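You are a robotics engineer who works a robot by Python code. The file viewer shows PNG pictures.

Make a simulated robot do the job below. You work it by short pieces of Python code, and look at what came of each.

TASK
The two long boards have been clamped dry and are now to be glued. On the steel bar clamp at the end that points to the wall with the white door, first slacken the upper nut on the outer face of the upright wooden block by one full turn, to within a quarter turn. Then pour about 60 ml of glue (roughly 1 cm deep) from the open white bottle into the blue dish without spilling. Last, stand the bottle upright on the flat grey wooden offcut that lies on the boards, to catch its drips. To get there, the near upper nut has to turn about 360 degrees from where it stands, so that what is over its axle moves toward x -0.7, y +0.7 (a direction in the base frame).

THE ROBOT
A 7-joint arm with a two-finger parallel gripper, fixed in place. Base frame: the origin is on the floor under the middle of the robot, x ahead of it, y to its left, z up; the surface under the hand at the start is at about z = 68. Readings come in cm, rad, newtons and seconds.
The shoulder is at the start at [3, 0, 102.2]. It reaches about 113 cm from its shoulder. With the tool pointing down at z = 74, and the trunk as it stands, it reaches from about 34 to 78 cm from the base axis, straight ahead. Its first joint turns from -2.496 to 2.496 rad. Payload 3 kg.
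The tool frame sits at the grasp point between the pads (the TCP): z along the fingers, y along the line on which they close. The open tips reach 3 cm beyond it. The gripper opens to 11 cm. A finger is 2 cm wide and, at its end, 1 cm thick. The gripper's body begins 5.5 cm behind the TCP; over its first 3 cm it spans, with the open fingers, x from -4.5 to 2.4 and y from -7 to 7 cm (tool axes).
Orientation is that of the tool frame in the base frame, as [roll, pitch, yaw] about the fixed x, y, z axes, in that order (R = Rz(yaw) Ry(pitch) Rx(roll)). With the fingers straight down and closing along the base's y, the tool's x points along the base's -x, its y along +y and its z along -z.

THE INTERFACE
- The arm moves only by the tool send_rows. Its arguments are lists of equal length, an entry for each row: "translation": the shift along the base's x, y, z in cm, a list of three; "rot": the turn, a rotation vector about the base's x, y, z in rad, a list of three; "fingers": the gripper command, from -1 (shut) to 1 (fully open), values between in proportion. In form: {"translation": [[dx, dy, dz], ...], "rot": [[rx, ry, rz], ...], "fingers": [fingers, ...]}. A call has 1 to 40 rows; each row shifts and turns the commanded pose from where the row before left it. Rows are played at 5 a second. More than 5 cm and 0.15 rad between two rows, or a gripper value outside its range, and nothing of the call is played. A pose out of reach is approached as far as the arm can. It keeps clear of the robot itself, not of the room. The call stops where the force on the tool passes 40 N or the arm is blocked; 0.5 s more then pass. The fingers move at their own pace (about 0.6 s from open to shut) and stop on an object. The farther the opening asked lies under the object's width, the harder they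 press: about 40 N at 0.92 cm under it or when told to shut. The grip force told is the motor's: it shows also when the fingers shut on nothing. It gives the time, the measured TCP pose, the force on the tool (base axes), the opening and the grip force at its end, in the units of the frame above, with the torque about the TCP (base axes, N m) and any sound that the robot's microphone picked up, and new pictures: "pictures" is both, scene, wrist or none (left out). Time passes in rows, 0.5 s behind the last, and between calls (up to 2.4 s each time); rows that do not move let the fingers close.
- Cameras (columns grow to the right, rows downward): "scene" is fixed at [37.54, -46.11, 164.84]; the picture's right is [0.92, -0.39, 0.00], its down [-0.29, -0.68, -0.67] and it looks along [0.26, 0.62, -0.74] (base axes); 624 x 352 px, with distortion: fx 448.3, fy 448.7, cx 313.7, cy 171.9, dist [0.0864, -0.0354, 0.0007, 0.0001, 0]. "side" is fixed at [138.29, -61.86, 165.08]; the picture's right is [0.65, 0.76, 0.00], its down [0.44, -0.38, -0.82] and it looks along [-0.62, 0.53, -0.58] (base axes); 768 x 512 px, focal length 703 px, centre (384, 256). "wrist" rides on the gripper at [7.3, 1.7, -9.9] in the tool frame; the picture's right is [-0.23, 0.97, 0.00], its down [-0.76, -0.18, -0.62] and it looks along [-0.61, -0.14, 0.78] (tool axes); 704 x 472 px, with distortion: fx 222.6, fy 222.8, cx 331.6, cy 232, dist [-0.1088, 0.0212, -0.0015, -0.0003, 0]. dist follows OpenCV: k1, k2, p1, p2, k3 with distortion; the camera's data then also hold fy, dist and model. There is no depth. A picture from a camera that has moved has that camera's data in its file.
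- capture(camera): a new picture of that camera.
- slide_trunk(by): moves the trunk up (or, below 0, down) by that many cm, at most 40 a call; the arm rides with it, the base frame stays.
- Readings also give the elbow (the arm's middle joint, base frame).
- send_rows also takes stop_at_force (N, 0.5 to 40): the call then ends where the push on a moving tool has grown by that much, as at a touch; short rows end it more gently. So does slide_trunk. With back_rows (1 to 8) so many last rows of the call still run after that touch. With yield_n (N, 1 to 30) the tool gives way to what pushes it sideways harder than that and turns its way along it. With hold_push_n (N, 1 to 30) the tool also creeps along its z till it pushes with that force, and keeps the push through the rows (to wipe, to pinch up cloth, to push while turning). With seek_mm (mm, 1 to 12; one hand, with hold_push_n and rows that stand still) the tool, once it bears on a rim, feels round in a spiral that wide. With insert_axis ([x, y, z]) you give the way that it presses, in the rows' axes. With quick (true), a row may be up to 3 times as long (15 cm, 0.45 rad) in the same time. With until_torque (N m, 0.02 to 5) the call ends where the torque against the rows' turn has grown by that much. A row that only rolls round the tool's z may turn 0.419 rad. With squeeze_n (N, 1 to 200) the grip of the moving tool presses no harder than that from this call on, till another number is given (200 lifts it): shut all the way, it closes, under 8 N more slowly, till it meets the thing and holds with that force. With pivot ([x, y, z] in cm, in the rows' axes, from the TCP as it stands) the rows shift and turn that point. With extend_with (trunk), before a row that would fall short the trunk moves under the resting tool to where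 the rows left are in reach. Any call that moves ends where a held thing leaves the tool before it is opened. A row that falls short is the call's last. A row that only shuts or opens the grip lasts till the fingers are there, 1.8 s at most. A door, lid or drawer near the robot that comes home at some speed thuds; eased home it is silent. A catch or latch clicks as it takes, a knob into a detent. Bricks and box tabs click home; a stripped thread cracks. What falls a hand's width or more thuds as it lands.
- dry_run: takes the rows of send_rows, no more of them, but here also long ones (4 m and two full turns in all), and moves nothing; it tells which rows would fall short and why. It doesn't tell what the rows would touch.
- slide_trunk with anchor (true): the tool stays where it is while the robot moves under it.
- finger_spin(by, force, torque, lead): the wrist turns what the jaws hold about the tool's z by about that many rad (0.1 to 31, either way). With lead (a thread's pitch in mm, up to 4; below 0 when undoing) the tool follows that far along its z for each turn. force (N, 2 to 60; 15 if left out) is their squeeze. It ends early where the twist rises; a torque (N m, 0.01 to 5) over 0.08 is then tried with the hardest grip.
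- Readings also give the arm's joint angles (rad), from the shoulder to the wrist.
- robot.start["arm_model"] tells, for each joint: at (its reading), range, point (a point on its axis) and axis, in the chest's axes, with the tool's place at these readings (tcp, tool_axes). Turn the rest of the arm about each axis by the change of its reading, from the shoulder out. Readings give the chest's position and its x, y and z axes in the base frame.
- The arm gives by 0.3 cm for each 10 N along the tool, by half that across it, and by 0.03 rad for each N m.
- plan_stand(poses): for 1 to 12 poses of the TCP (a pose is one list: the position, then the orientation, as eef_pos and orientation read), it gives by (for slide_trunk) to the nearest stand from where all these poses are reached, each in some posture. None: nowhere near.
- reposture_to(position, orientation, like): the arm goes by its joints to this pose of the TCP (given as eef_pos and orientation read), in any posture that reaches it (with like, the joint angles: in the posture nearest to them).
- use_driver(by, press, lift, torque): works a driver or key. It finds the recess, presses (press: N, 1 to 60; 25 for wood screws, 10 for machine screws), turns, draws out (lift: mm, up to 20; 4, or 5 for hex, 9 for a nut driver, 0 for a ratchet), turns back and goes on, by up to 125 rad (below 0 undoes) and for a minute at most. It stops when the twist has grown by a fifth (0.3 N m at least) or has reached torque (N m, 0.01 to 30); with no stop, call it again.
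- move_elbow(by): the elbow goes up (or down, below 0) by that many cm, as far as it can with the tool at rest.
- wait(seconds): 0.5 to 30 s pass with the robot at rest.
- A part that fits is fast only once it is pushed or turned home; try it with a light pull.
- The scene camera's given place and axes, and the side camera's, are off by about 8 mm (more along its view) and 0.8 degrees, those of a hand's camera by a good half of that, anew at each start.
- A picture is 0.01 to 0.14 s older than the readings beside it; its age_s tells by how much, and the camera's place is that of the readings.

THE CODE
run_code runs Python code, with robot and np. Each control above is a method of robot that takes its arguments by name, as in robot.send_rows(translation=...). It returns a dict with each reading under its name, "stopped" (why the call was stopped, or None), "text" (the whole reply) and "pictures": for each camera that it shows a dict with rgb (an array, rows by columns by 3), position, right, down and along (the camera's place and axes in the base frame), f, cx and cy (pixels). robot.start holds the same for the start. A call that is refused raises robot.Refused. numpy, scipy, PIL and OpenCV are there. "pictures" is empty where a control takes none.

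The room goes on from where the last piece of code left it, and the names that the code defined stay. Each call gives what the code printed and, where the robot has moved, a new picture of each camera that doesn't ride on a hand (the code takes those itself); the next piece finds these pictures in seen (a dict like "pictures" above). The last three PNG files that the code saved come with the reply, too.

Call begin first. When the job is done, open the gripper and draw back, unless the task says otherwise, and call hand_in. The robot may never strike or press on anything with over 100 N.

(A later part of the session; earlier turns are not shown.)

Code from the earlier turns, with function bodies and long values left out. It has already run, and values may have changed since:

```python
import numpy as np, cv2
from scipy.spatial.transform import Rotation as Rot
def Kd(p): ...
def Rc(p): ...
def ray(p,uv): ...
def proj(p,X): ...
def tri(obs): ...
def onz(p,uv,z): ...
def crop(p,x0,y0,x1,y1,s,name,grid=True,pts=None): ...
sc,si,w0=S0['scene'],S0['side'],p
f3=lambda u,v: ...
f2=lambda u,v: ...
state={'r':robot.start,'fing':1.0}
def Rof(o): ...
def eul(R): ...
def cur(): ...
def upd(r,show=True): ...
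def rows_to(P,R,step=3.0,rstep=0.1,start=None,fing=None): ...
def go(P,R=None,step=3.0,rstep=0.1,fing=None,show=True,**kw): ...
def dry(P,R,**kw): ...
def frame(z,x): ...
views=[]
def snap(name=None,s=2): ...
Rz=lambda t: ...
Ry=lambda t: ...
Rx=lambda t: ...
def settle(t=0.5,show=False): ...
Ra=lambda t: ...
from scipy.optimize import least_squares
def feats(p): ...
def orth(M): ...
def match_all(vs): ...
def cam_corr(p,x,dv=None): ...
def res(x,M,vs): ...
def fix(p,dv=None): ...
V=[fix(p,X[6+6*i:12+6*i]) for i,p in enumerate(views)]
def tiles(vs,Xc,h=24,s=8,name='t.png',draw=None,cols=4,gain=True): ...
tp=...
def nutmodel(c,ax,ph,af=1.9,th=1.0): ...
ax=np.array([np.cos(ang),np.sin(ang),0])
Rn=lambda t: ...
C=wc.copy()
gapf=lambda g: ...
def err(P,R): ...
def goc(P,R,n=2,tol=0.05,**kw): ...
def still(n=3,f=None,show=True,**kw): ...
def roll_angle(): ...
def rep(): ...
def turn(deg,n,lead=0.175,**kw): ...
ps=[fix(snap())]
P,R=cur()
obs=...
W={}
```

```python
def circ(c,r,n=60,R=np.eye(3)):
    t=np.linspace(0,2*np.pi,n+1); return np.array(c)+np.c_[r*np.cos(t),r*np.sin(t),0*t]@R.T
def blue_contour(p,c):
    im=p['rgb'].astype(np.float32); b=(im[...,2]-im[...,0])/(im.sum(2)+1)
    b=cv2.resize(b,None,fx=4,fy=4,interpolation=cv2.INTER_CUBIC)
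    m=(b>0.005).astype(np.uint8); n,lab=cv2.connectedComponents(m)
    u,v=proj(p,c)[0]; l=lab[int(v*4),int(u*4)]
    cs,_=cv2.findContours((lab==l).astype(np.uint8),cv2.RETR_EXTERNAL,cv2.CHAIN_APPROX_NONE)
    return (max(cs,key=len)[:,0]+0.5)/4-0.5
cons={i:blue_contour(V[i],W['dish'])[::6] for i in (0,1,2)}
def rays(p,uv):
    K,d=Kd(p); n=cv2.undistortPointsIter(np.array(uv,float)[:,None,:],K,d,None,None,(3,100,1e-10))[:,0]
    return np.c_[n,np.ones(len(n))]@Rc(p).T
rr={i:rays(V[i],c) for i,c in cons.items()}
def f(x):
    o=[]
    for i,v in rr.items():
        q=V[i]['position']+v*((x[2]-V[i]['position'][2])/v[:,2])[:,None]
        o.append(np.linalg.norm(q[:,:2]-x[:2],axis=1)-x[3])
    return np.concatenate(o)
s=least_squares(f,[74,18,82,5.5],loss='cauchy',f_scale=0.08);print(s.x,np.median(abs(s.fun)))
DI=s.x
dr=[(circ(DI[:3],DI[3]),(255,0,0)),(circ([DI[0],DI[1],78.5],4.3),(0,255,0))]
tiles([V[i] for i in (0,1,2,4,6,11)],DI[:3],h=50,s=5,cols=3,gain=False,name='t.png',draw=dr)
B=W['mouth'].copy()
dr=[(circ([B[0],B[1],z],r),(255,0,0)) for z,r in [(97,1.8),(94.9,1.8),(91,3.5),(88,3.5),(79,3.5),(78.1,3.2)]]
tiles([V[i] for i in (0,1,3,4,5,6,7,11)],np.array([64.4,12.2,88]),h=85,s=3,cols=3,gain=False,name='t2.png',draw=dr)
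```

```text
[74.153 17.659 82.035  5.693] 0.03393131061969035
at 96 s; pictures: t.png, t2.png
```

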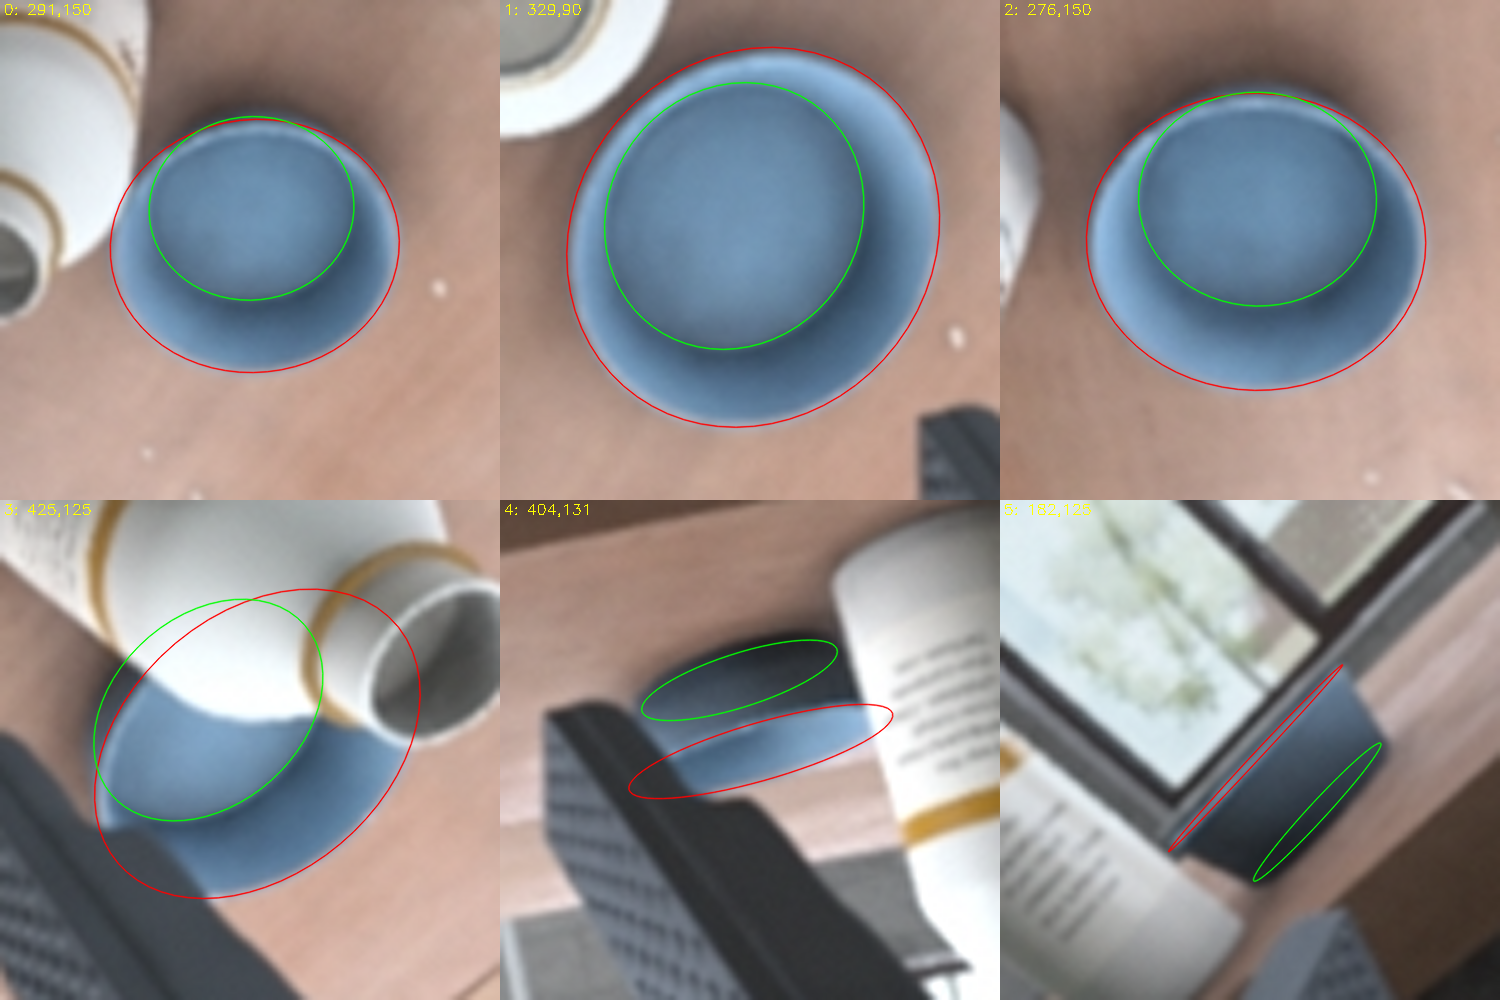

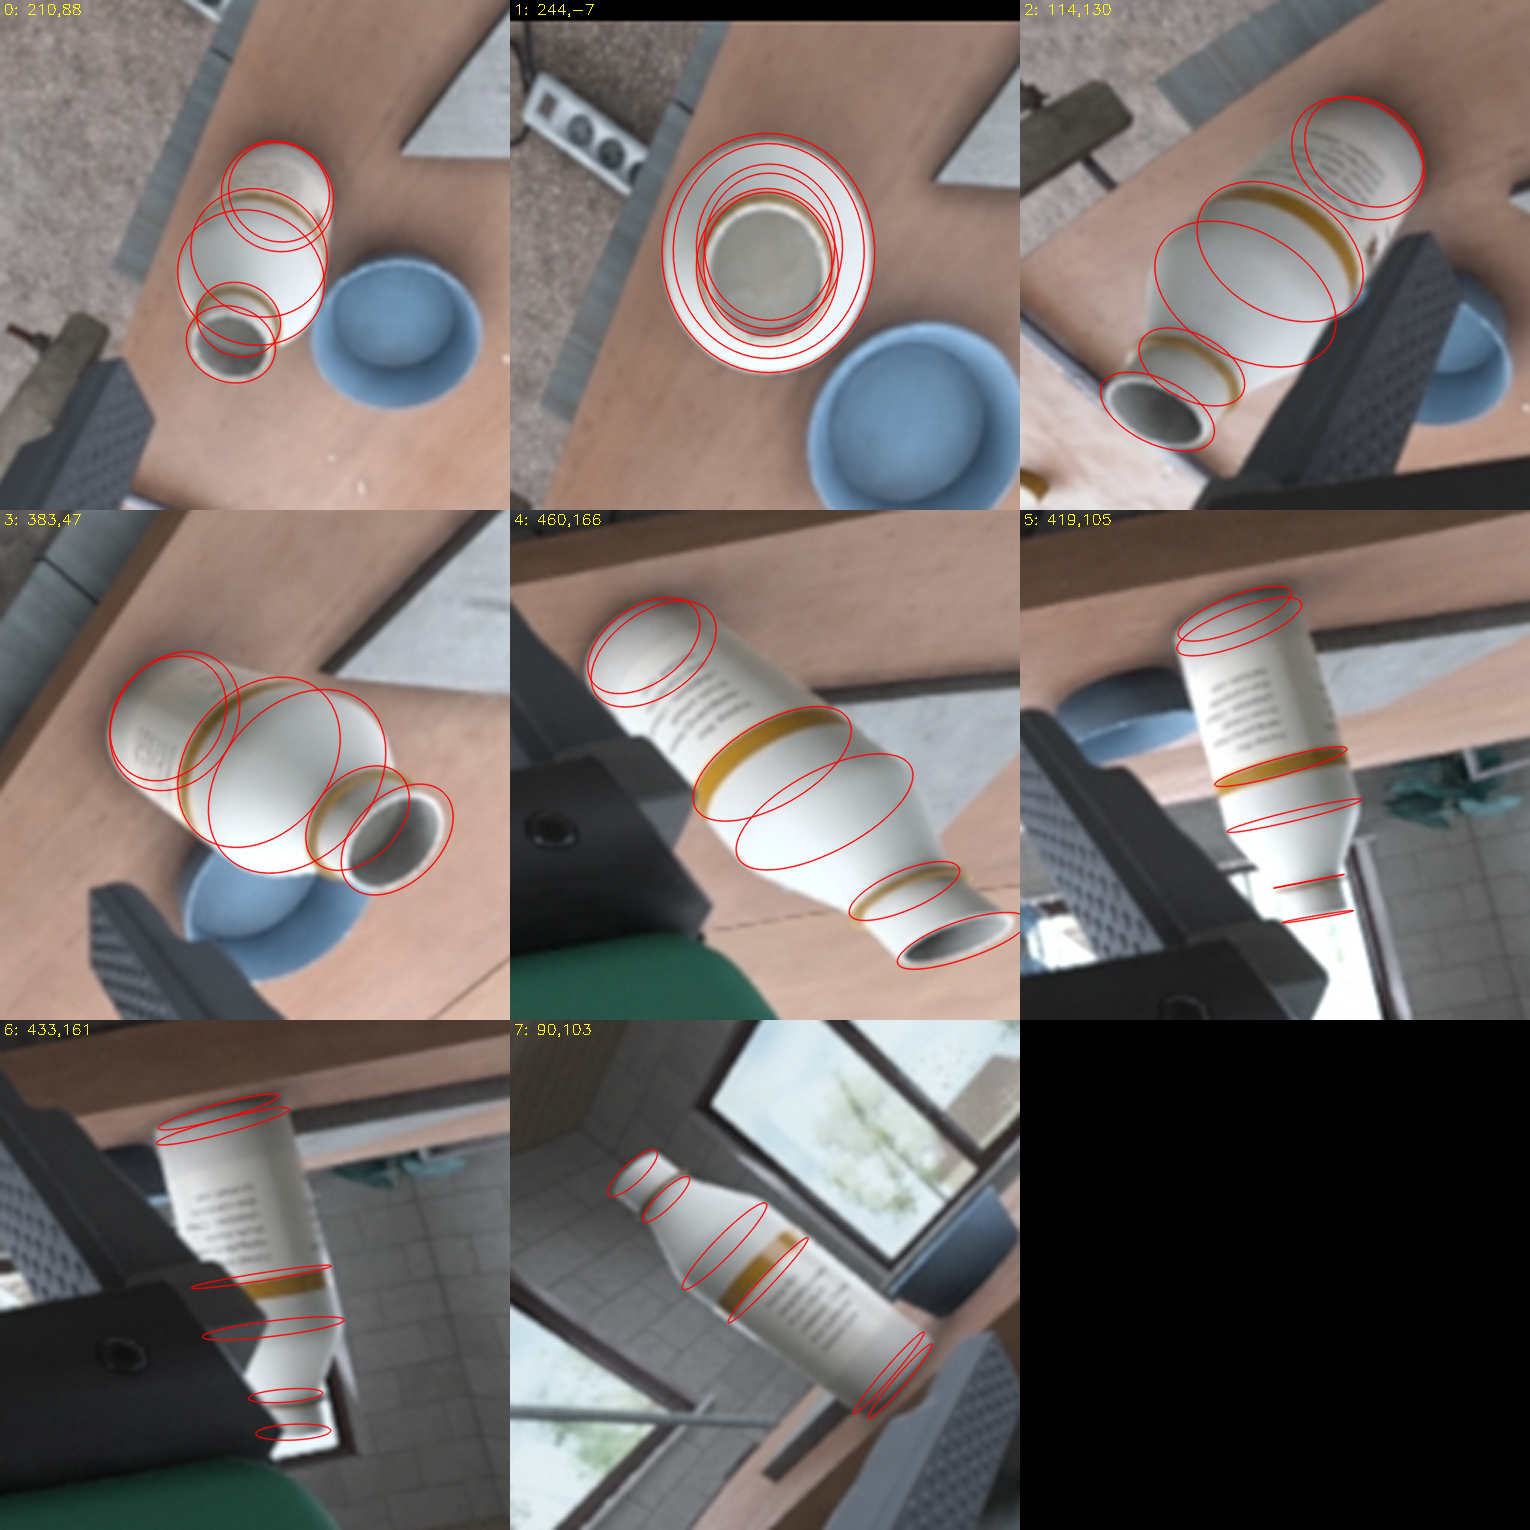

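```python
W['off_c']=onz(V[0],f2(1015,180),79.85); W['tip']=tp
W['dishc']=DI[:3]
lo,e=tri([(V[6],f2(612,63)),(V[7],f2(636,187)),(V[10],f2(562,519)),(V[11],f2(802,508))]);print(lo,e);W['lo']=lo
osc={'mouth':(955,494),'off_tip':(897,574),'off_b':(680,488),'off_c':(760,376),'off_d':(864,385),'tip':(1270,955),'lo':(1235,1040),'chip':(1051,494),'chip2':(1196,594),'chip3':(1224,568),'corner':(1785,965)}
osi={'mouth':(848,479),'off_tip':(894,588),'off_b':(907,471),'off_c':(1056,475),'off_d':(1086,524),'tip':(637,863),'lo':(645,973),'chip':(1053,662),'chip2':(999,773),'chip3':(1045,788)}
def calib(p,o,ff):
    Xs=np.array([W[k] for k in o]);uv=np.array([ff(*v) for v in o.values()])
    def mk(x):
        pos,R=cam_corr(p,x);q=dict(p);q['position']=pos;q['right'],q['down'],q['along']=R.T;return q
    s=least_squares(lambda x:np.r_[((proj(mk(x),Xs)-uv)/0.7).ravel(),x[:3]/0.014,x[3:]/1.2],np.zeros(6),loss='soft_l1')
    print(s.x,np.round(s.fun[:-6]*0.7,1));return mk(s.x)
SC=calib(sc,osc,f3);SI=calib(si,osi,f2)
def withim(c,p): q=dict(c);q['rgb']=p['rgb'];return q
P,R=V[0]['tcp'],V[0]['R']
def box(x0,x1,y0,y1,z0,z1,P,R):
    c=np.array([[x0,y0,z0],[x1,y0,z0],[x1,y1,z0],[x0,y1,z0],[x0,y0,z0],[x0,y0,z1],[x1,y0,z1],[x1,y0,z0],[x1,y0,z1],[x1,y1,z1],[x1,y1,z0],[x1,y1,z1],[x0,y1,z1],[x0,y1,z0],[x0,y1,z1],[x0,y0,z1]])
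    return c@R.T+P
def hand(P,R): return [(box(-4.5,2.4,-7,7,-8.5,-5.5,P,R),(255,0,0)),(box(-10.5,-3,-4,6,-17,-9,P,R),(255,255,0)),(box(6,9,0.3,3.2,-12.5,-9.5,P,R),(0,0,255))]
tiles([SC,SI],P+[0,0,9],h=60,s=6,cols=2,gain=False,draw=hand(P,R),name='t.png')
P,R=cur()
tiles([withim(SI,seen['side'])],P-ax*9,h=80,s=6,cols=1,gain=False,draw=hand(P,R),name='t2.png')
```

```text
[ 74.148 -19.519  64.903] [0.074 0.102 0.222 0.117]
[ 0.009  0.015 -0.004 -0.051  0.659 -2.029] [-0.2 -0.   0.5  0.1 -0.3  0.5  1.  -0.5 -0.1 -0.1  0.1  0.4  0.1 -0.1
 -0.5  0.2 -0.3 -0.6  0.2 -0.2 -0.1  0.1]
[ 0.011  0.007 -0.001 -0.284 -0.033 -0.155] [ 0.5 -0.7 -0.2  0.   0.6 -0.  -0.1  0.1  0.4  0.1  0.4  0.5  0.   0.5
 -0.2 -0.4 -0.9 -1.  -0.7  0.3]
at 96 s; pictures: t.png, t2.png
```

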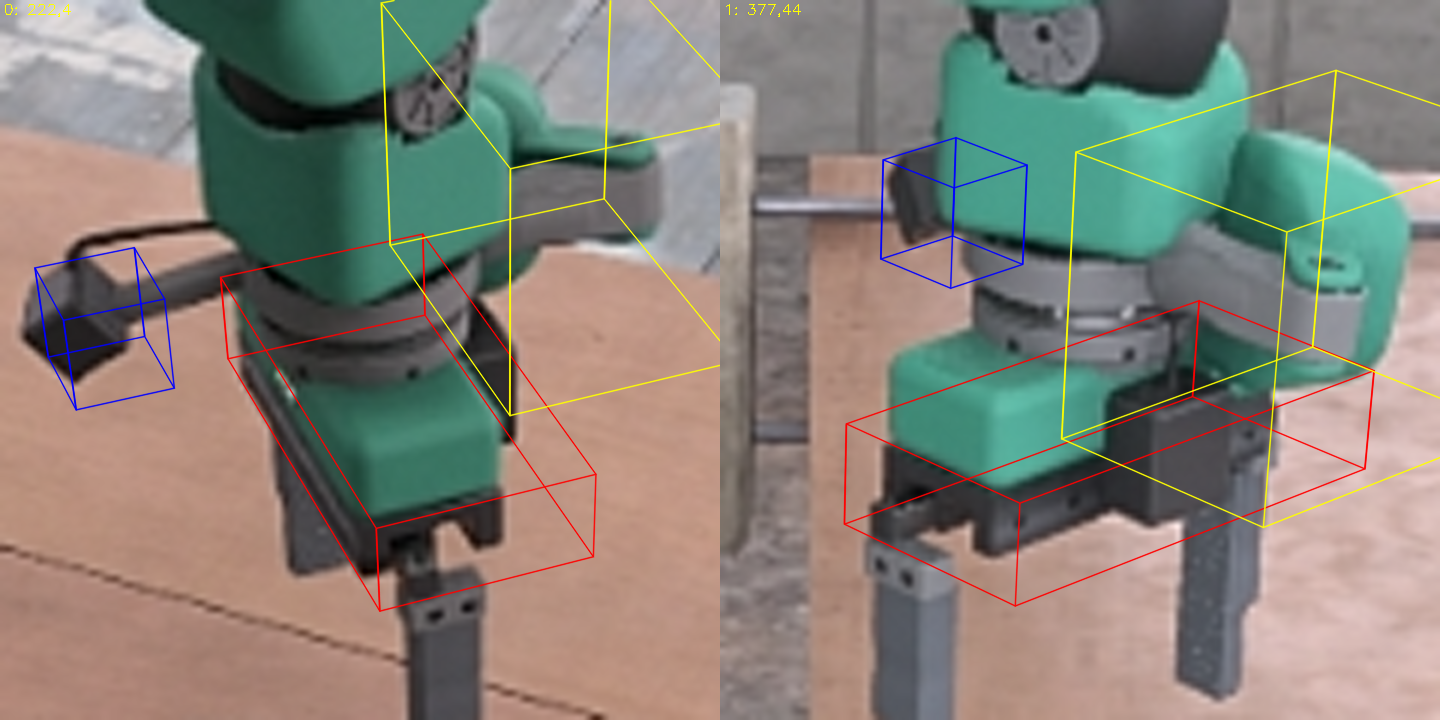

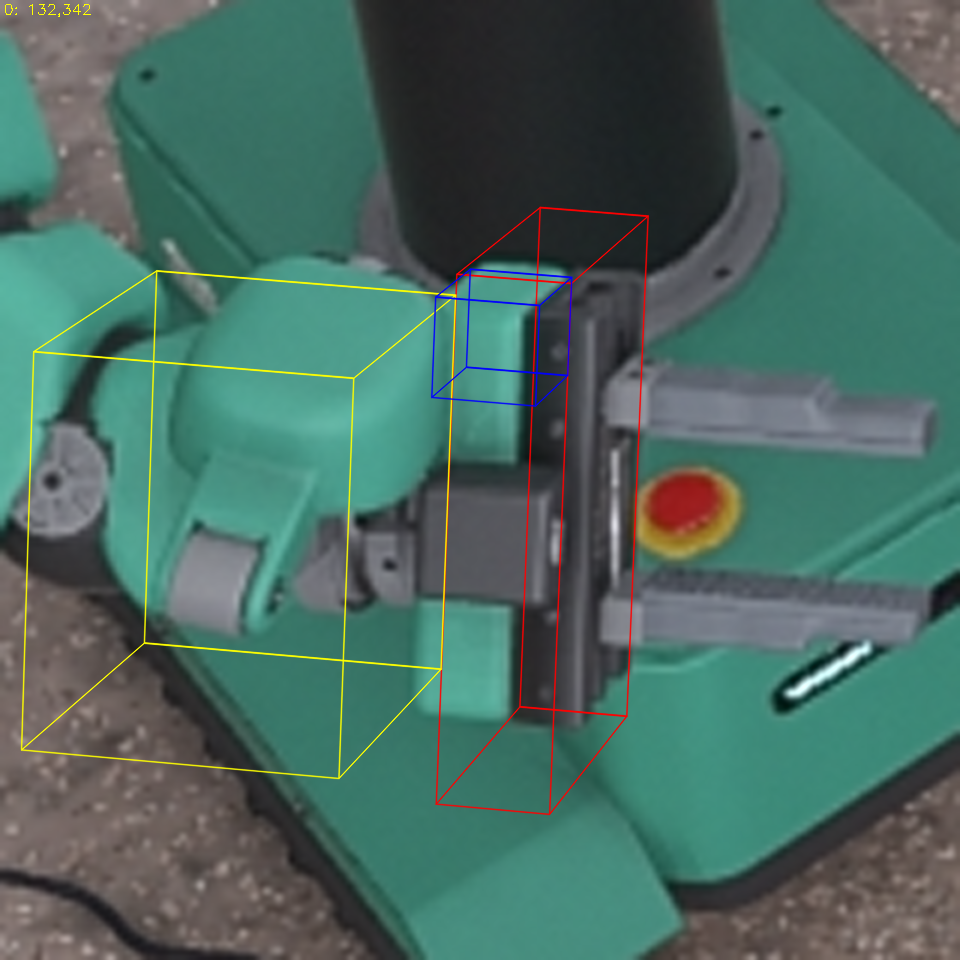

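```python
P,R=V[0]['tcp'],V[0]['R']
q,e=tri([(SC,(222+620/6-.5,1+137/6-.5)),(SI,(377+607/6-.5,44+263/6-.5))]);print('pin',R.T@(q-P),e)
B=np.array([64.37,12.24,78.1]); ZG=88.5; AL=np.radians(10)
def hdir(phi): return np.array([np.cos(np.radians(phi)),np.sin(np.radians(phi)),0])
def Rg(phi): return frame(hdir(phi)*np.cos(AL)+np.array([0,0,-np.sin(AL)]),[0,0,1])
def Rp(phi,th): return Rot.from_rotvec(-hdir(phi)*np.radians(th)).as_matrix()@Rg(phi)
def drypath(poses):
    p0,R0=cur();T=[];Q=[]
    for P,R in poses:
        T.append((np.array(P)-p0).tolist());Q.append(Rot.from_matrix(R@R0.T).as_rotvec().tolist());p0,R0=np.array(P,float),R
    try: print(robot.dry_run(translation=T,rot=Q,fingers=[state['fing']]*len(T))['text'])
    except robot.Refused as e: print('refused',e)
lipT=Rg(0).T@np.array([0,1.6,97-ZG])
for phi in (10,25,40,50):
    h=hdir(phi);G=np.array([B[0],B[1],ZG])
    L=np.array([DI[0],DI[1],89.])
    poses=[(cur()[0]+[0,0,20],cur()[1]),(np.array([62,-18,100]),Rg(43)),(G-h*12+[0,0,8],Rg(phi)),(G-h*12,Rg(phi)),(G,Rg(phi)),(G+[0,0,8],Rg(phi))]
    for th,z in ((0,103),(30,99),(60,92),(75,88),(90,87),(40,97),(0,104)):
        L[2]=z;poses.append((L-Rp(phi,th)@lipT,Rp(phi,th)))
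    poses+=[(np.array([59.5,37,96]),Rg(phi+15)),(np.array([59.5,37,90.2]),Rg(phi+15)),(np.array([59.5,37,90.2])-hdir(phi+15)*10,Rg(phi+15))]
    print(phi);drypath(poses)
```

```text
pin [ -8.346   0.298 -14.8  ] [0.32 0.32]
10
would fall short: row 3, 4, 5, 6, 7, 16 (row 3: joint 4 at its end (1 is at the shoulder); short by 14.7 cm and 0.279 rad; the last pose is in reach with the trunk moved by 5.0 cm; with extend_with the robot looks for a place from which the rows are in reach)
25
would fall short: row 3, 4, 5, 16 (row 3: joint 4 at its end (1 is at the shoulder); short by 9.0 cm and 0.105 rad; the last pose is in reach with the trunk moved by 5.0 cm; with extend_with the robot looks for a place from which the rows are in reach)
40
every row is in reach
50
every row is in reach
at 96 s; pictures: scene, side
```

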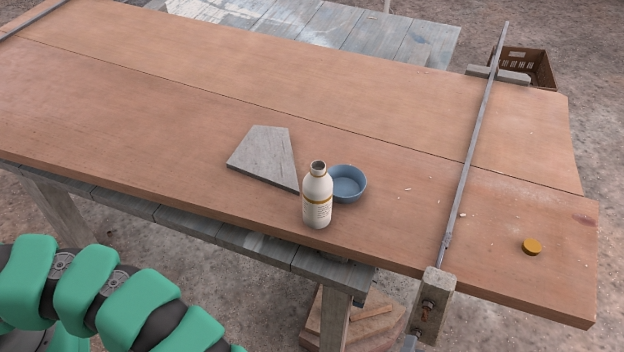

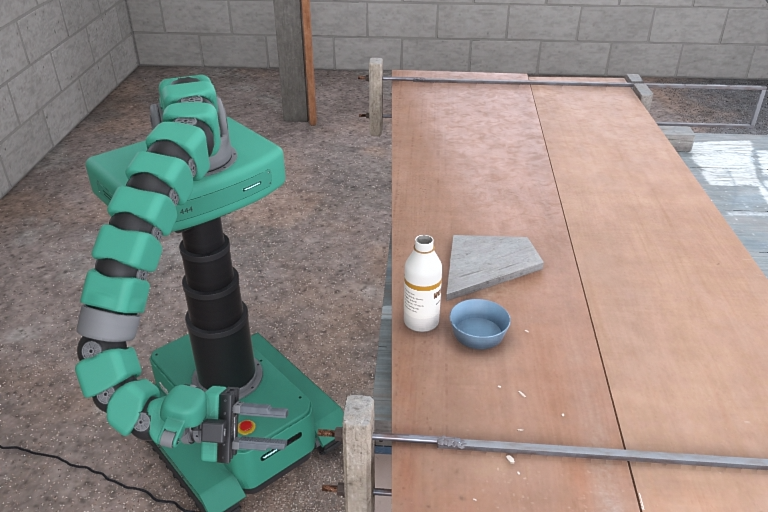

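```python
PHI=50; h=hdir(PHI); G=np.array([B[0],B[1],ZG])
P,R=cur()
go(P+[-1,-1,20],R)
go([62,-18,100],Rg(45),fing=1.0)
go(G-h*13+[0,0,8],Rg(PHI))
for i in range(5):
    r=settle(4,False); print(r['wrist_force'],r['moment'])
print(r['text'])
snap('v1.png');
```

```text
t 97.5 pos [67.27, -26.3, 98.53] ori [1.58, 0.524, 2.328] F [0.0, -0.5, -0.3] M [-0.02, 0.0, 0.0] gap 4.0 gf 0.1 q [0.417, 0.4, 0.349, 0.279, 1.213, 0.525, -1.319] chest 102.24 stopped None
t 102.1 pos [61.91, -17.91, 100.17] ori [3.133, -1.401, 0.79] F [-0.3, -0.2, -0.6] M [0.04, -0.03, -0.01] gap 11.01 gf 0.1 q [0.644, 0.298, 0.159, 0.428, 1.292, 0.436, 0.55] chest 102.24 stopped None
t 104.4 pos [56.07, 2.27, 96.64] ori [-3.138, -1.396, 0.866] F [0.9, 1.2, -0.4] M [0.0, 0.0, 0.01] gap 11.01 gf 0.1 q [0.408, 0.271, 0.304, 0.569, 1.395, 0.33, 0.03] chest 102.57 stopped None
[-1.2, -0.3, 0.0] [-0.02, 0.02, -0.02]
[0.2, -0.5, 0.5] [0.04, -0.02, 0.01]
[0.6, 0.5, -0.3] [0.0, 0.01, -0.02]
[0.5, -0.2, -0.6] [0.04, 0.02, 0.0]
[-0.5, 0.1, 0.0] [-0.02, 0.01, -0.01]
clock: 124.4
eef_pos: [56.06, 2.27, 96.65]
orientation: [-3.135, -1.394, 0.866]
wrist_force: [-0.5, 0.1, 0.0]
mean force: [-0.01, -0.1, -0.03]
moment: [-0.02, 0.01, -0.01]
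finger_gap: 11.01
gripper_force: 0.2
joint angles: [0.408, 0.271, 0.304, 0.569, 1.395, 0.33, 0.031]
elbow: [32.74, -24.89, 121.64]
trunk travel left (down, up): [-32.1, 16.9]
chest position: [-0.04, 0.03, 102.57]
chest axes: [[1.0, 0.0, -0.0005], [0.0, 1.0, 0.0], [0.0005, 0.0, 1.0]]
at 124 s; pictures: scene, side, v1.png
```

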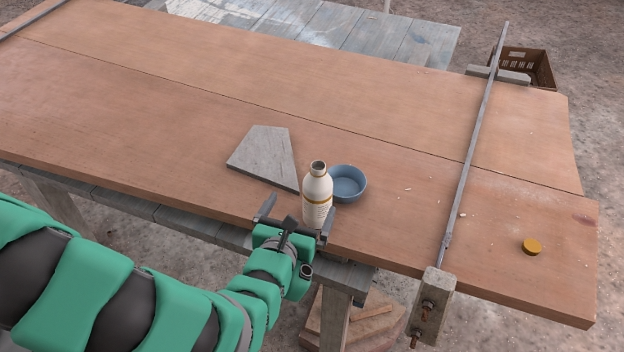

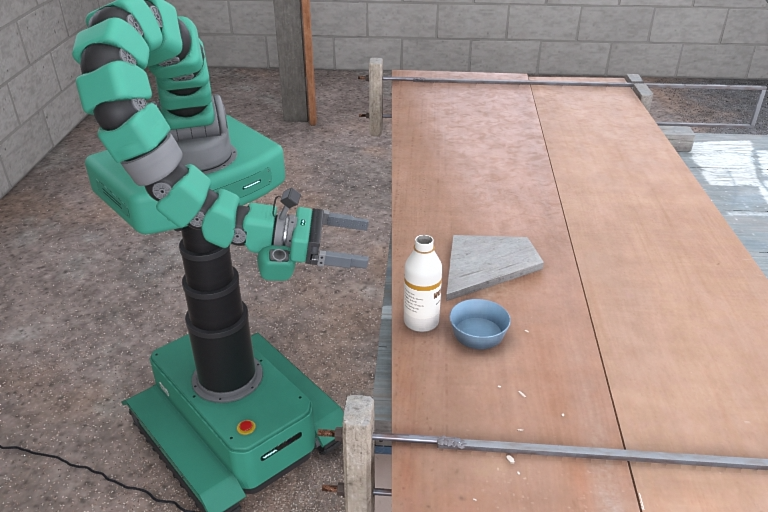

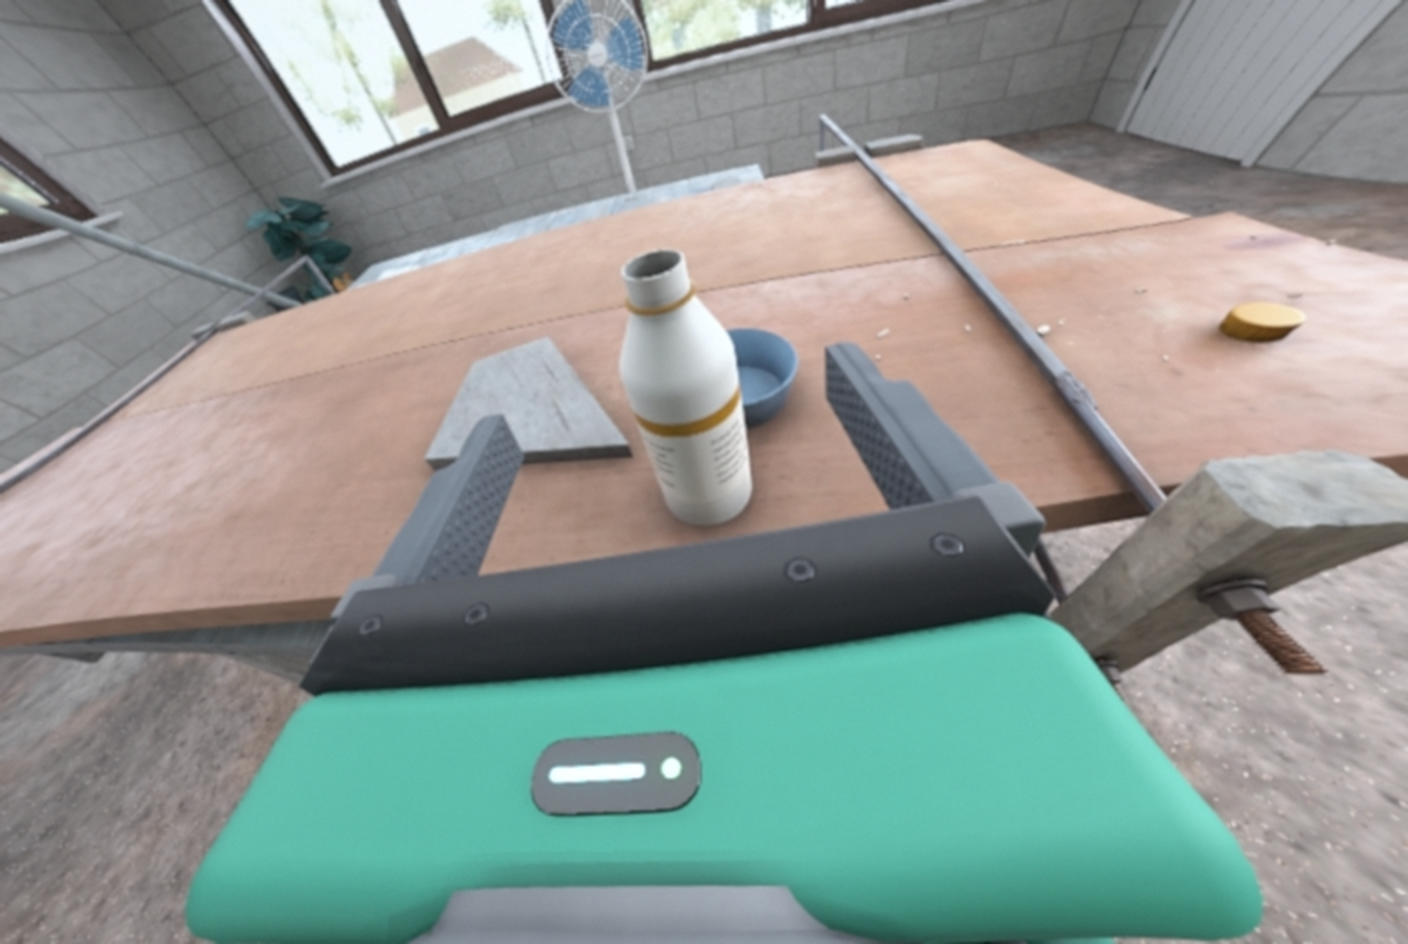

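```python
def weigh(t=10):
    r=settle(t,False); return np.array(r['mean force'])
print([k for k in state['r']])
tare=np.array([weigh(15) for i in range(3)]);print(tare)
goc(G-h*12,Rg(PHI),step=2,n=1)
goc(G-h*7,Rg(PHI),step=1.5,n=1); settle()
p=fix(snap())
prof=[(18.9,1.7),(16.8,1.8),(12.9,3.5),(9.9,3.5),(0.9,3.5),(0,3.2)]
dr=[(circ(B+[0,0,z],r),(255,0,0)) for z,r in prof]
tiles([p],G,h=190,s=3,cols=1,gain=False,draw=dr)
```

```text
['stopped', 'text', 'clock', 'eef_pos', 'orientation', 'wrist_force', 'mean force', 'moment', 'finger_gap', 'gripper_force', 'joint angles', 'elbow', 'trunk travel left (down, up)', 'chest position', 'chest axes', 'pictures']
[[ 0.07  0.02 -0.05]
 [-0.01  0.01  0.02]
 [ 0.02  0.05  0.01]]
t 171.5 pos [56.73, 3.07, 88.44] ori [-3.134, -1.395, 0.863] F [0.3, 0.3, -0.6] M [0.01, -0.02, 0.01] gap 11.01 gf 0.2 q [0.332, 0.347, 0.344, 0.541, 1.388, 0.347, -0.098] chest 102.57 stopped None
  err [ 0.073  0.023 -0.06 ] [-0.     0.002 -0.002]
t 173.4 pos [59.82, 6.96, 88.59] ori [-3.114, -1.397, 0.844] F [-0.5, 0.7, -0.6] M [-0.03, -0.01, 0.04] gap 11.01 gf 0.0 q [0.175, 0.346, 0.375, 0.524, 1.464, 0.344, -0.066] chest 102.57 stopped None
  err [-0.05   0.082  0.09 ] [ 0.004  0.003 -0.001]
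at 174 s; pictures: scene, side, t.png
```

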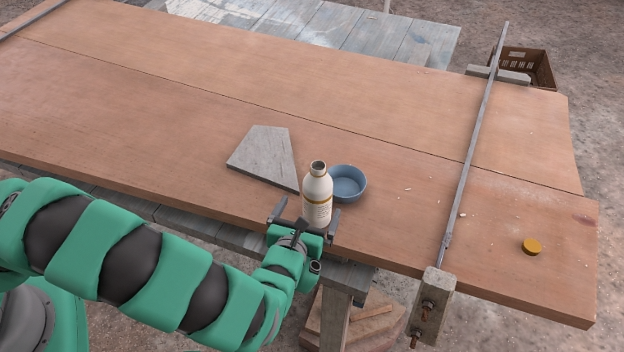

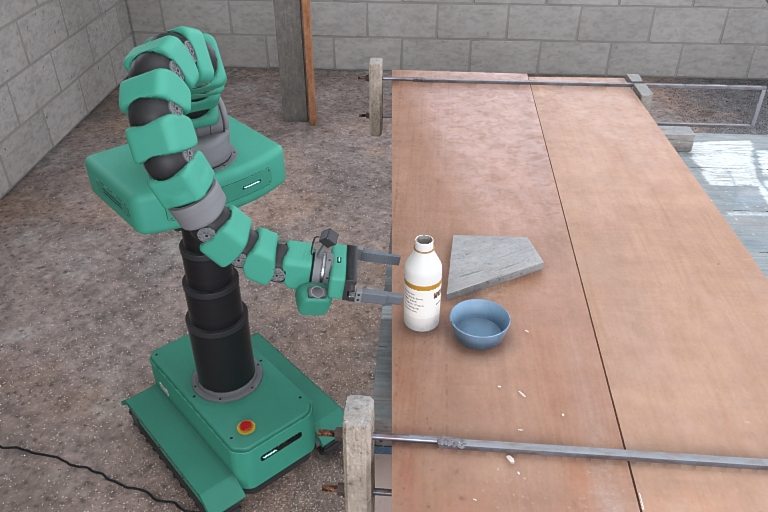

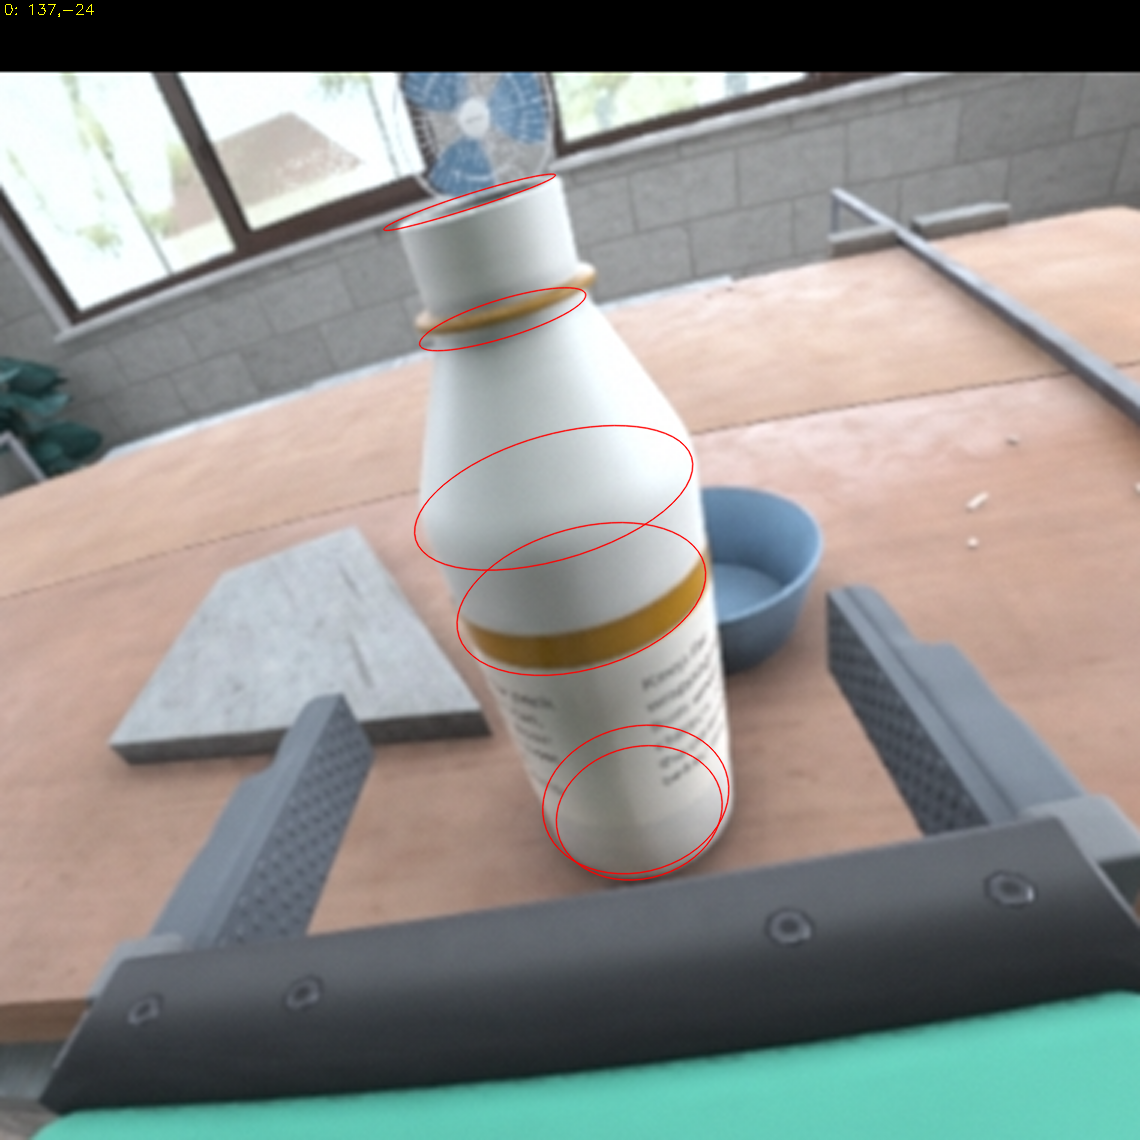

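```python
right=np.array([h[1],-h[0],0])
G2=G+right*0.08-h*0.2
r=go(G2,Rg(PHI),step=0.7,stop_at_force=4)
if not r['stopped']:
    goc(G2,Rg(PHI),n=1)
    still(4,gapf(8.0))
    still(6,-1,squeeze_n=22)
    print(state['r'].get('mean force'))
p=fix(snap())
tiles([p],G,h=230,s=2,cols=1,gain=False,draw=dr)
```

```text
t 177.0 pos [64.21, 11.94, 88.43] ori [3.118, -1.395, 0.897] F [0.1, 0.0, 0.5] M [0.0, 0.0, 0.01] gap 11.01 gf 0.2 q [-0.03, 0.353, 0.398, 0.489, 1.574, 0.346, -0.012] chest 102.57 stopped None
t 178.1 pos [64.4, 12.06, 88.47] ori [-3.11, -1.393, 0.841] F [0.4, 0.1, 0.6] M [0.0, -0.01, -0.01] gap 11.01 gf 0.0 q [-0.031, 0.351, 0.398, 0.489, 1.576, 0.344, 0.0] chest 102.57 stopped None
  err [ 0.097  0.025 -0.03 ] [ 0.001  0.006 -0.001]
t 179.3 pos [64.23, 12.18, 88.42] ori [-3.108, -1.393, 0.841] F [0.3, 0.7, 0.2] M [0.03, 0.0, 0.0] gap 8.01 gf 0.1 q [-0.031, 0.351, 0.398, 0.489, 1.576, 0.344, -0.002] chest 102.57 stopped None
t 181.5 pos [64.43, 12.01, 88.43] ori [-3.134, -1.394, 0.862] F [1.6, -1.4, 2.8] M [0.0, -0.06, -0.01] gap 6.75 gf 19.8 q [-0.033, 0.353, 0.4, 0.487, 1.576, 0.344, -0.003] chest 102.57 stopped None
[0.88, -0.07, 1.58]
at 182 s; pictures: scene, side, t.png
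```

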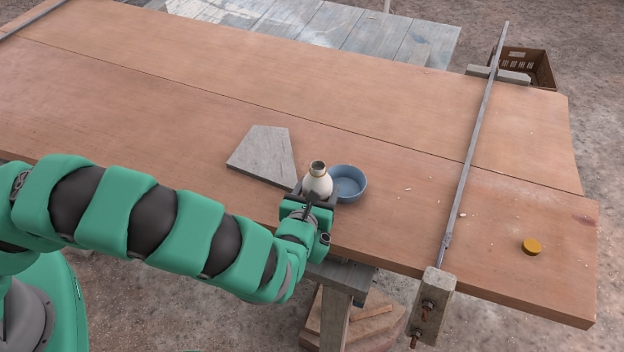

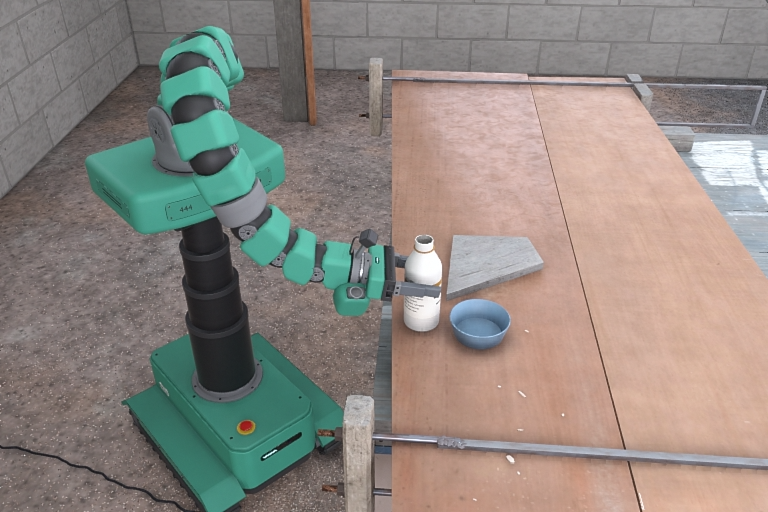

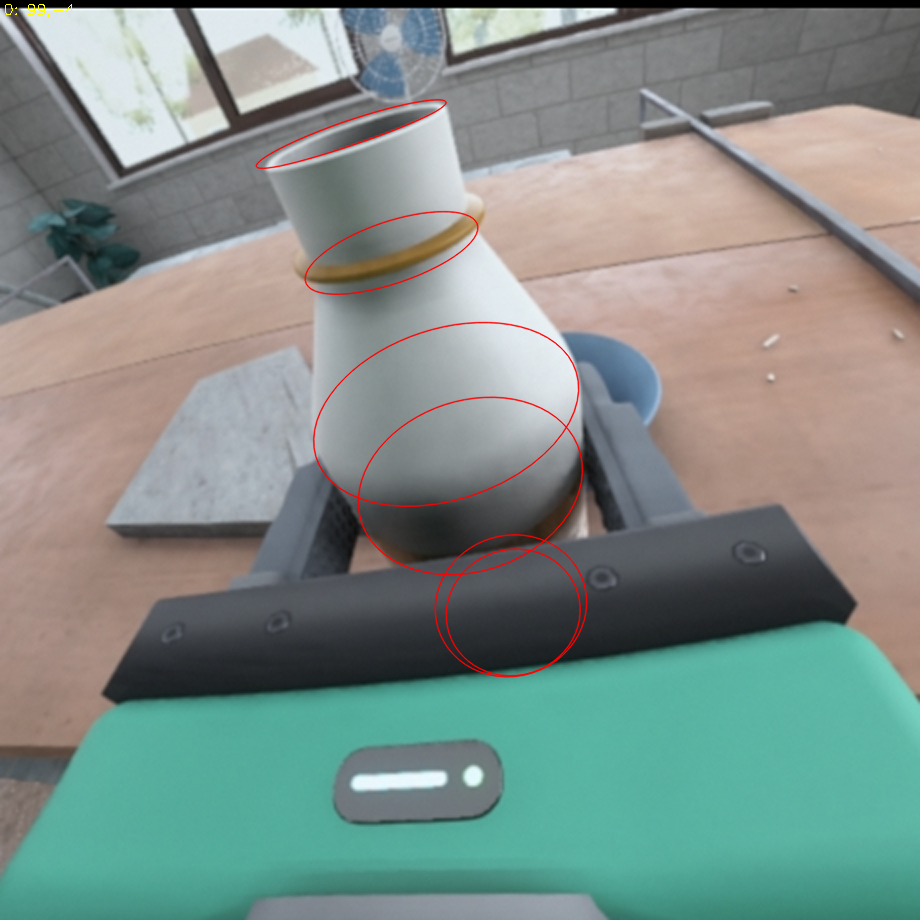

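```python
Pg,Rgr=cur(); pg=p
# bottle frame in tool coordinates
bT=Rgr.T@(B+right*0.05-Pg); bR=Rgr.T
go(Pg+[0,0,2],Rg(PHI),step=0.4)
go(Pg+[0,0,7],Rg(PHI),step=0.8); settle(1.5)
w=np.array([weigh(30) for i in range(3)]);print(w,w.mean(0), state['r']['moment'],state['r']['finger_gap'])
W0=-w[:,2].mean()
def bot_draw(P,R): return [(circ(P+R@(bT+bR@[0,0,z]),r,R=R@bR),(255,0,0)) for z,r in prof[:4]]
p=fix(snap())
tiles([p],cur()[0],h=230,s=2,cols=1,gain=False,draw=bot_draw(*cur()))
```

```text
t 183.0 pos [64.33, 12.02, 90.59] ori [-3.111, -1.395, 0.842] F [-0.4, 0.3, -3.7] M [0.01, -0.03, -0.01] gap 6.75 gf 19.5 q [-0.019, 0.333, 0.4, 0.496, 1.566, 0.332, 0.016] chest 102.57 stopped None
t 184.8 pos [64.49, 12.15, 95.44] ori [3.14, -1.402, 0.871] F [0.4, 0.5, -3.1] M [0.01, -0.03, 0.04] gap 6.75 gf 19.9 q [-0.002, 0.295, 0.405, 0.508, 1.555, 0.309, 0.058] chest 102.57 stopped None
[[ 0.01  0.02 -3.77]
 [-0.04  0.04 -3.76]
 [-0.02  0.03 -3.74]] [-0.017  0.03  -3.757] [-0.02, 0.01, 0.02] 6.75
at 276 s; pictures: scene, side, t.png
```

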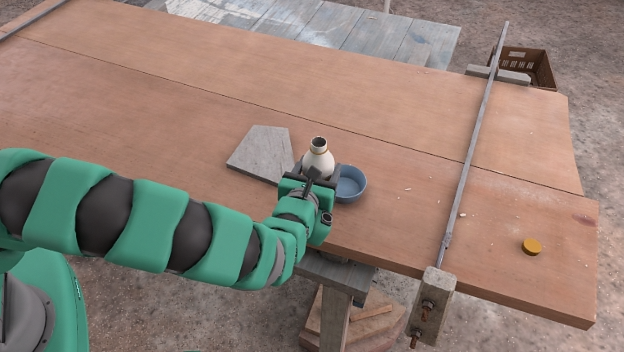

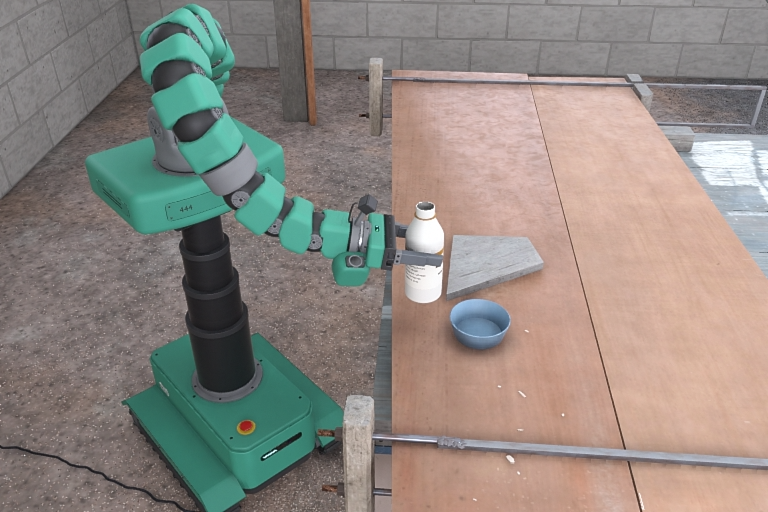

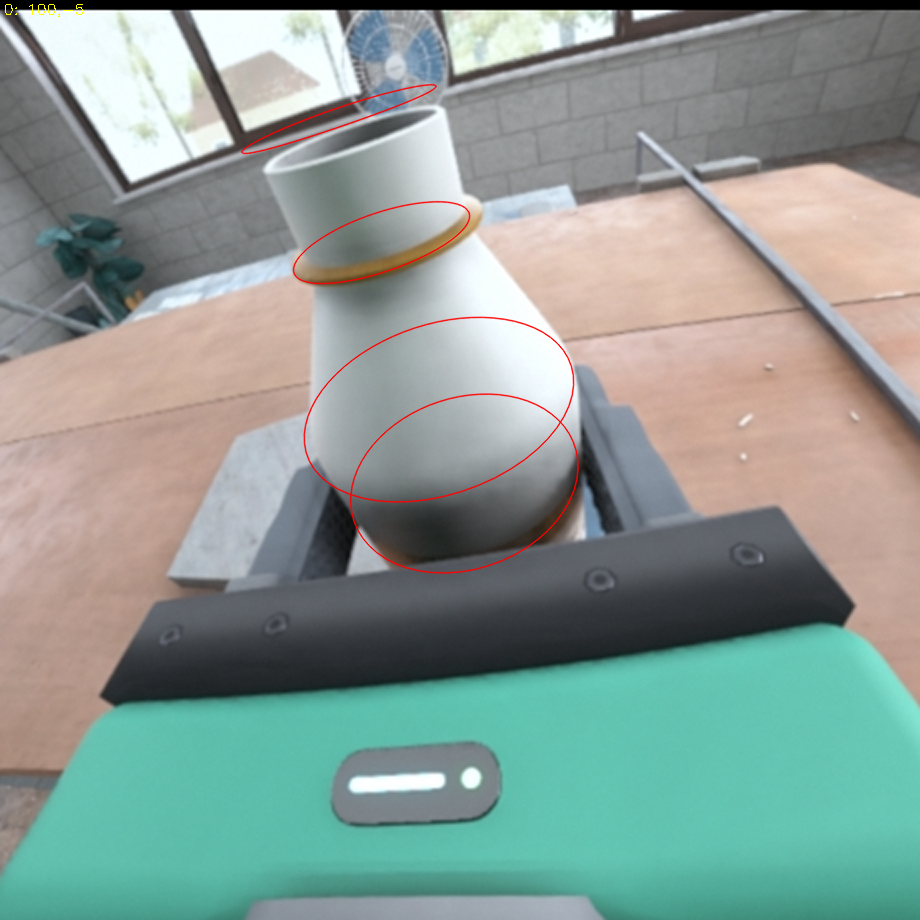

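```python
zz=np.linspace(0.3,18.9,373)
def rin(z): return np.interp(z,[0.3,1.0,13.2,14.0,16.8,18.9],[3.05,3.3,3.3,3.1,1.5,1.5])
def Vret(th,head=0):
    t=np.radians(th); r=rin(zz)
    # liquid where z cos - s sin < level ; s toward pouring side
    lev=18.9*np.cos(t)-1.5*np.sin(t)+head
    s0=np.clip((zz*np.cos(t)-lev)/np.sin(t)/r,-1,1)
    A=r**2*(np.arccos(s0)-s0*np.sqrt(1-s0**2))
    return np.trapezoid(A,zz) if hasattr(np,'trapezoid') else np.trapz(A,zz)
for th in range(50,92,2):
    t=np.radians(th)
    print(th,round(Vret(th)),'base corner below lip %.1f'%(18.5*np.cos(t)+(3.45-1.65)*np.sin(t)), 'shoulder below lip %.1f'%(5.7*np.cos(t)+1.8*np.sin(t)), 'body below lip %.1f'%((8.5+2.4)*np.cos(t)+(7-1.65)*np.sin(t)))
print(bT,bR@[0,0,1])
for p in views[-6:]:
    print(p['R'].T@(p['position']-p['tcp']), Rot.from_matrix(p['R'].T@orth(Rc(p))).as_rotvec())
```

```text
50 511 base corner below lip 13.3 shoulder below lip 5.0 body below lip 11.1
52 508 base corner below lip 12.8 shoulder below lip 4.9 body below lip 10.9
54 504 base corner below lip 12.3 shoulder below lip 4.8 body below lip 10.7
56 500 base corner below lip 11.8 shoulder below lip 4.7 body below lip 10.5
58 494 base corner below lip 11.3 shoulder below lip 4.5 body below lip 10.3
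60 488 base corner below lip 10.8 shoulder below lip 4.4 body below lip 10.1
62 481 base corner below lip 10.3 shoulder below lip 4.3 body below lip 9.8
64 472 base corner below lip 9.7 shoulder below lip 4.1 body below lip 9.6
66 462 base corner below lip 9.2 shoulder below lip 4.0 body below lip 9.3
68 451 base corner below lip 8.6 shoulder below lip 3.8 body below lip 9.0
70 436 base corner below lip 8.0 shoulder below lip 3.6 body below lip 8.8
72 418 base corner below lip 7.4 shoulder below lip 3.5 body below lip 8.5
74 396 base corner below lip 6.8 shoulder below lip 3.3 body below lip 8.1
76 368 base corner below lip 6.2 shoulder below lip 3.1 body below lip 7.8
78 334 base corner below lip 5.6 shoulder below lip 2.9 body below lip 7.5
80 297 base corner below lip 5.0 shoulder below lip 2.8 body below lip 7.2
82 258 base corner below lip 4.4 shoulder below lip 2.6 body below lip 6.8
84 220 base corner below lip 3.7 shoulder below lip 2.4 body below lip 6.5
86 181 base corner below lip 3.1 shoulder below lip 2.2 body below lip 6.1
88 144 base corner below lip 2.4 shoulder below lip 2.0 body below lip 5.7
90 109 base corner below lip 1.8 shoulder below lip 1.8 body below lip 5.4
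[-10.145  -0.13    1.952] [ 0.984 -0.001 -0.176]
[ 7.367  1.694 -9.908] [-0.478 -0.601  1.722]
[ 7.385  1.625 -9.843] [-0.478 -0.602  1.724]
[ 7.388  1.605 -9.943] [-0.481 -0.602  1.726]
[ 7.463  1.803 -9.765] [-0.482 -0.605  1.723]
[ 7.466  1.618 -9.907] [-0.478 -0.604  1.723]
[ 7.201  1.744 -9.827] [-0.478 -0.605  1.722]
at 276 s; pictures: none, as the robot has not moved
```

```python
left=np.array([-h[1],h[0],0])
lipT=Rg(PHI).T@(left*1.6+h*0.15+np.array([0,0,97-88.48]))
def lipz(th): return np.interp(th,[0,20,40,50,55,60,70,76,80,90],[104,102.8,98.6,94.5,92.8,91.4,89.3,88.3,87.7,87.2])
LX=np.array([DI[0],DI[1],0])-left*0.2
def ppose(th):
    R=Rp(PHI,th); return LX+[0,0,lipz(th)]-R@lipT,R
pour={'th':0.}
def tilt(th1,dps=1.0,hold=0,show=False):
    th0=pour['th']; n=int(max(1,np.ceil(abs(th1-th0)/dps)))
    ths=np.linspace(th0,th1,n+1);T=[];Q=[]
    for a0,a1 in zip(ths[:-1],ths[1:]):
        (p0,R0),(p1,R1)=ppose(a0),ppose(a1)
        T.append((p1-p0).tolist());Q.append(Rot.from_matrix(R1@R0.T).as_rotvec().tolist())
    T+=[[0,0,0]]*hold;Q+=[[0,0,0]]*hold
    r=robot.send_rows(translation=T,rot=Q,fingers=[-1]*len(T)); upd(r,show); pour['th']=th1
    if r['stopped']: print('STOP',r['stopped'])
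    return r
def meas():
    P,R=cur(); up=R@(Rg(PHI).T@[0,0,1]); L=P+R@lipT
    return np.degrees(np.arccos(up[2])),L
drypath([ppose(t) for t in (0,20,40,55,70,80,90)])
goc(*ppose(0),step=1.2,n=1)
tilt(30,2.0,show=True); print(meas())
tilt(55,1.5,show=True); settle(1); print(meas())
p=fix(snap('v1.png'))
```

```text
every row is in reach
t 279.2 pos [75.53, 16.26, 95.47] ori [3.137, -1.396, 0.88] F [-0.2, 0.1, -3.9] M [-0.02, 0.02, -0.02] gap 6.75 gf 19.9 q [-0.211, 0.346, 0.326, 0.384, 1.656, 0.33, 0.422] chest 102.57 stopped None
  err [ 0.095 -0.127 -0.01 ] [-0.001 -0.     0.003]
t 282.6 pos [78.57, 13.78, 94.02] ori [1.869, -1.018, 2.098] F [0.2, 0.1, -3.9] M [0.08, 0.09, 0.03] gap 6.75 gf 19.9 q [-0.33, 0.368, 0.422, 0.346, 1.635, 0.326, -0.073] chest 102.57 stopped None
(np.float64(30.12662251614693), array([ 74.353,  17.559, 100.585]))
t 286.5 pos [80.46, 12.09, 89.15] ori [1.695, -0.596, 2.228] F [0.4, -0.4, -4.0] M [0.06, 0.14, -0.01] gap 6.75 gf 19.9 q [-0.506, 0.433, 0.518, 0.284, 1.679, 0.372, -0.443] chest 102.62 stopped None
(np.float64(55.20708684528309), array([74.364, 17.438, 92.747]))
at 288 s; pictures: scene, side, v1.png
```

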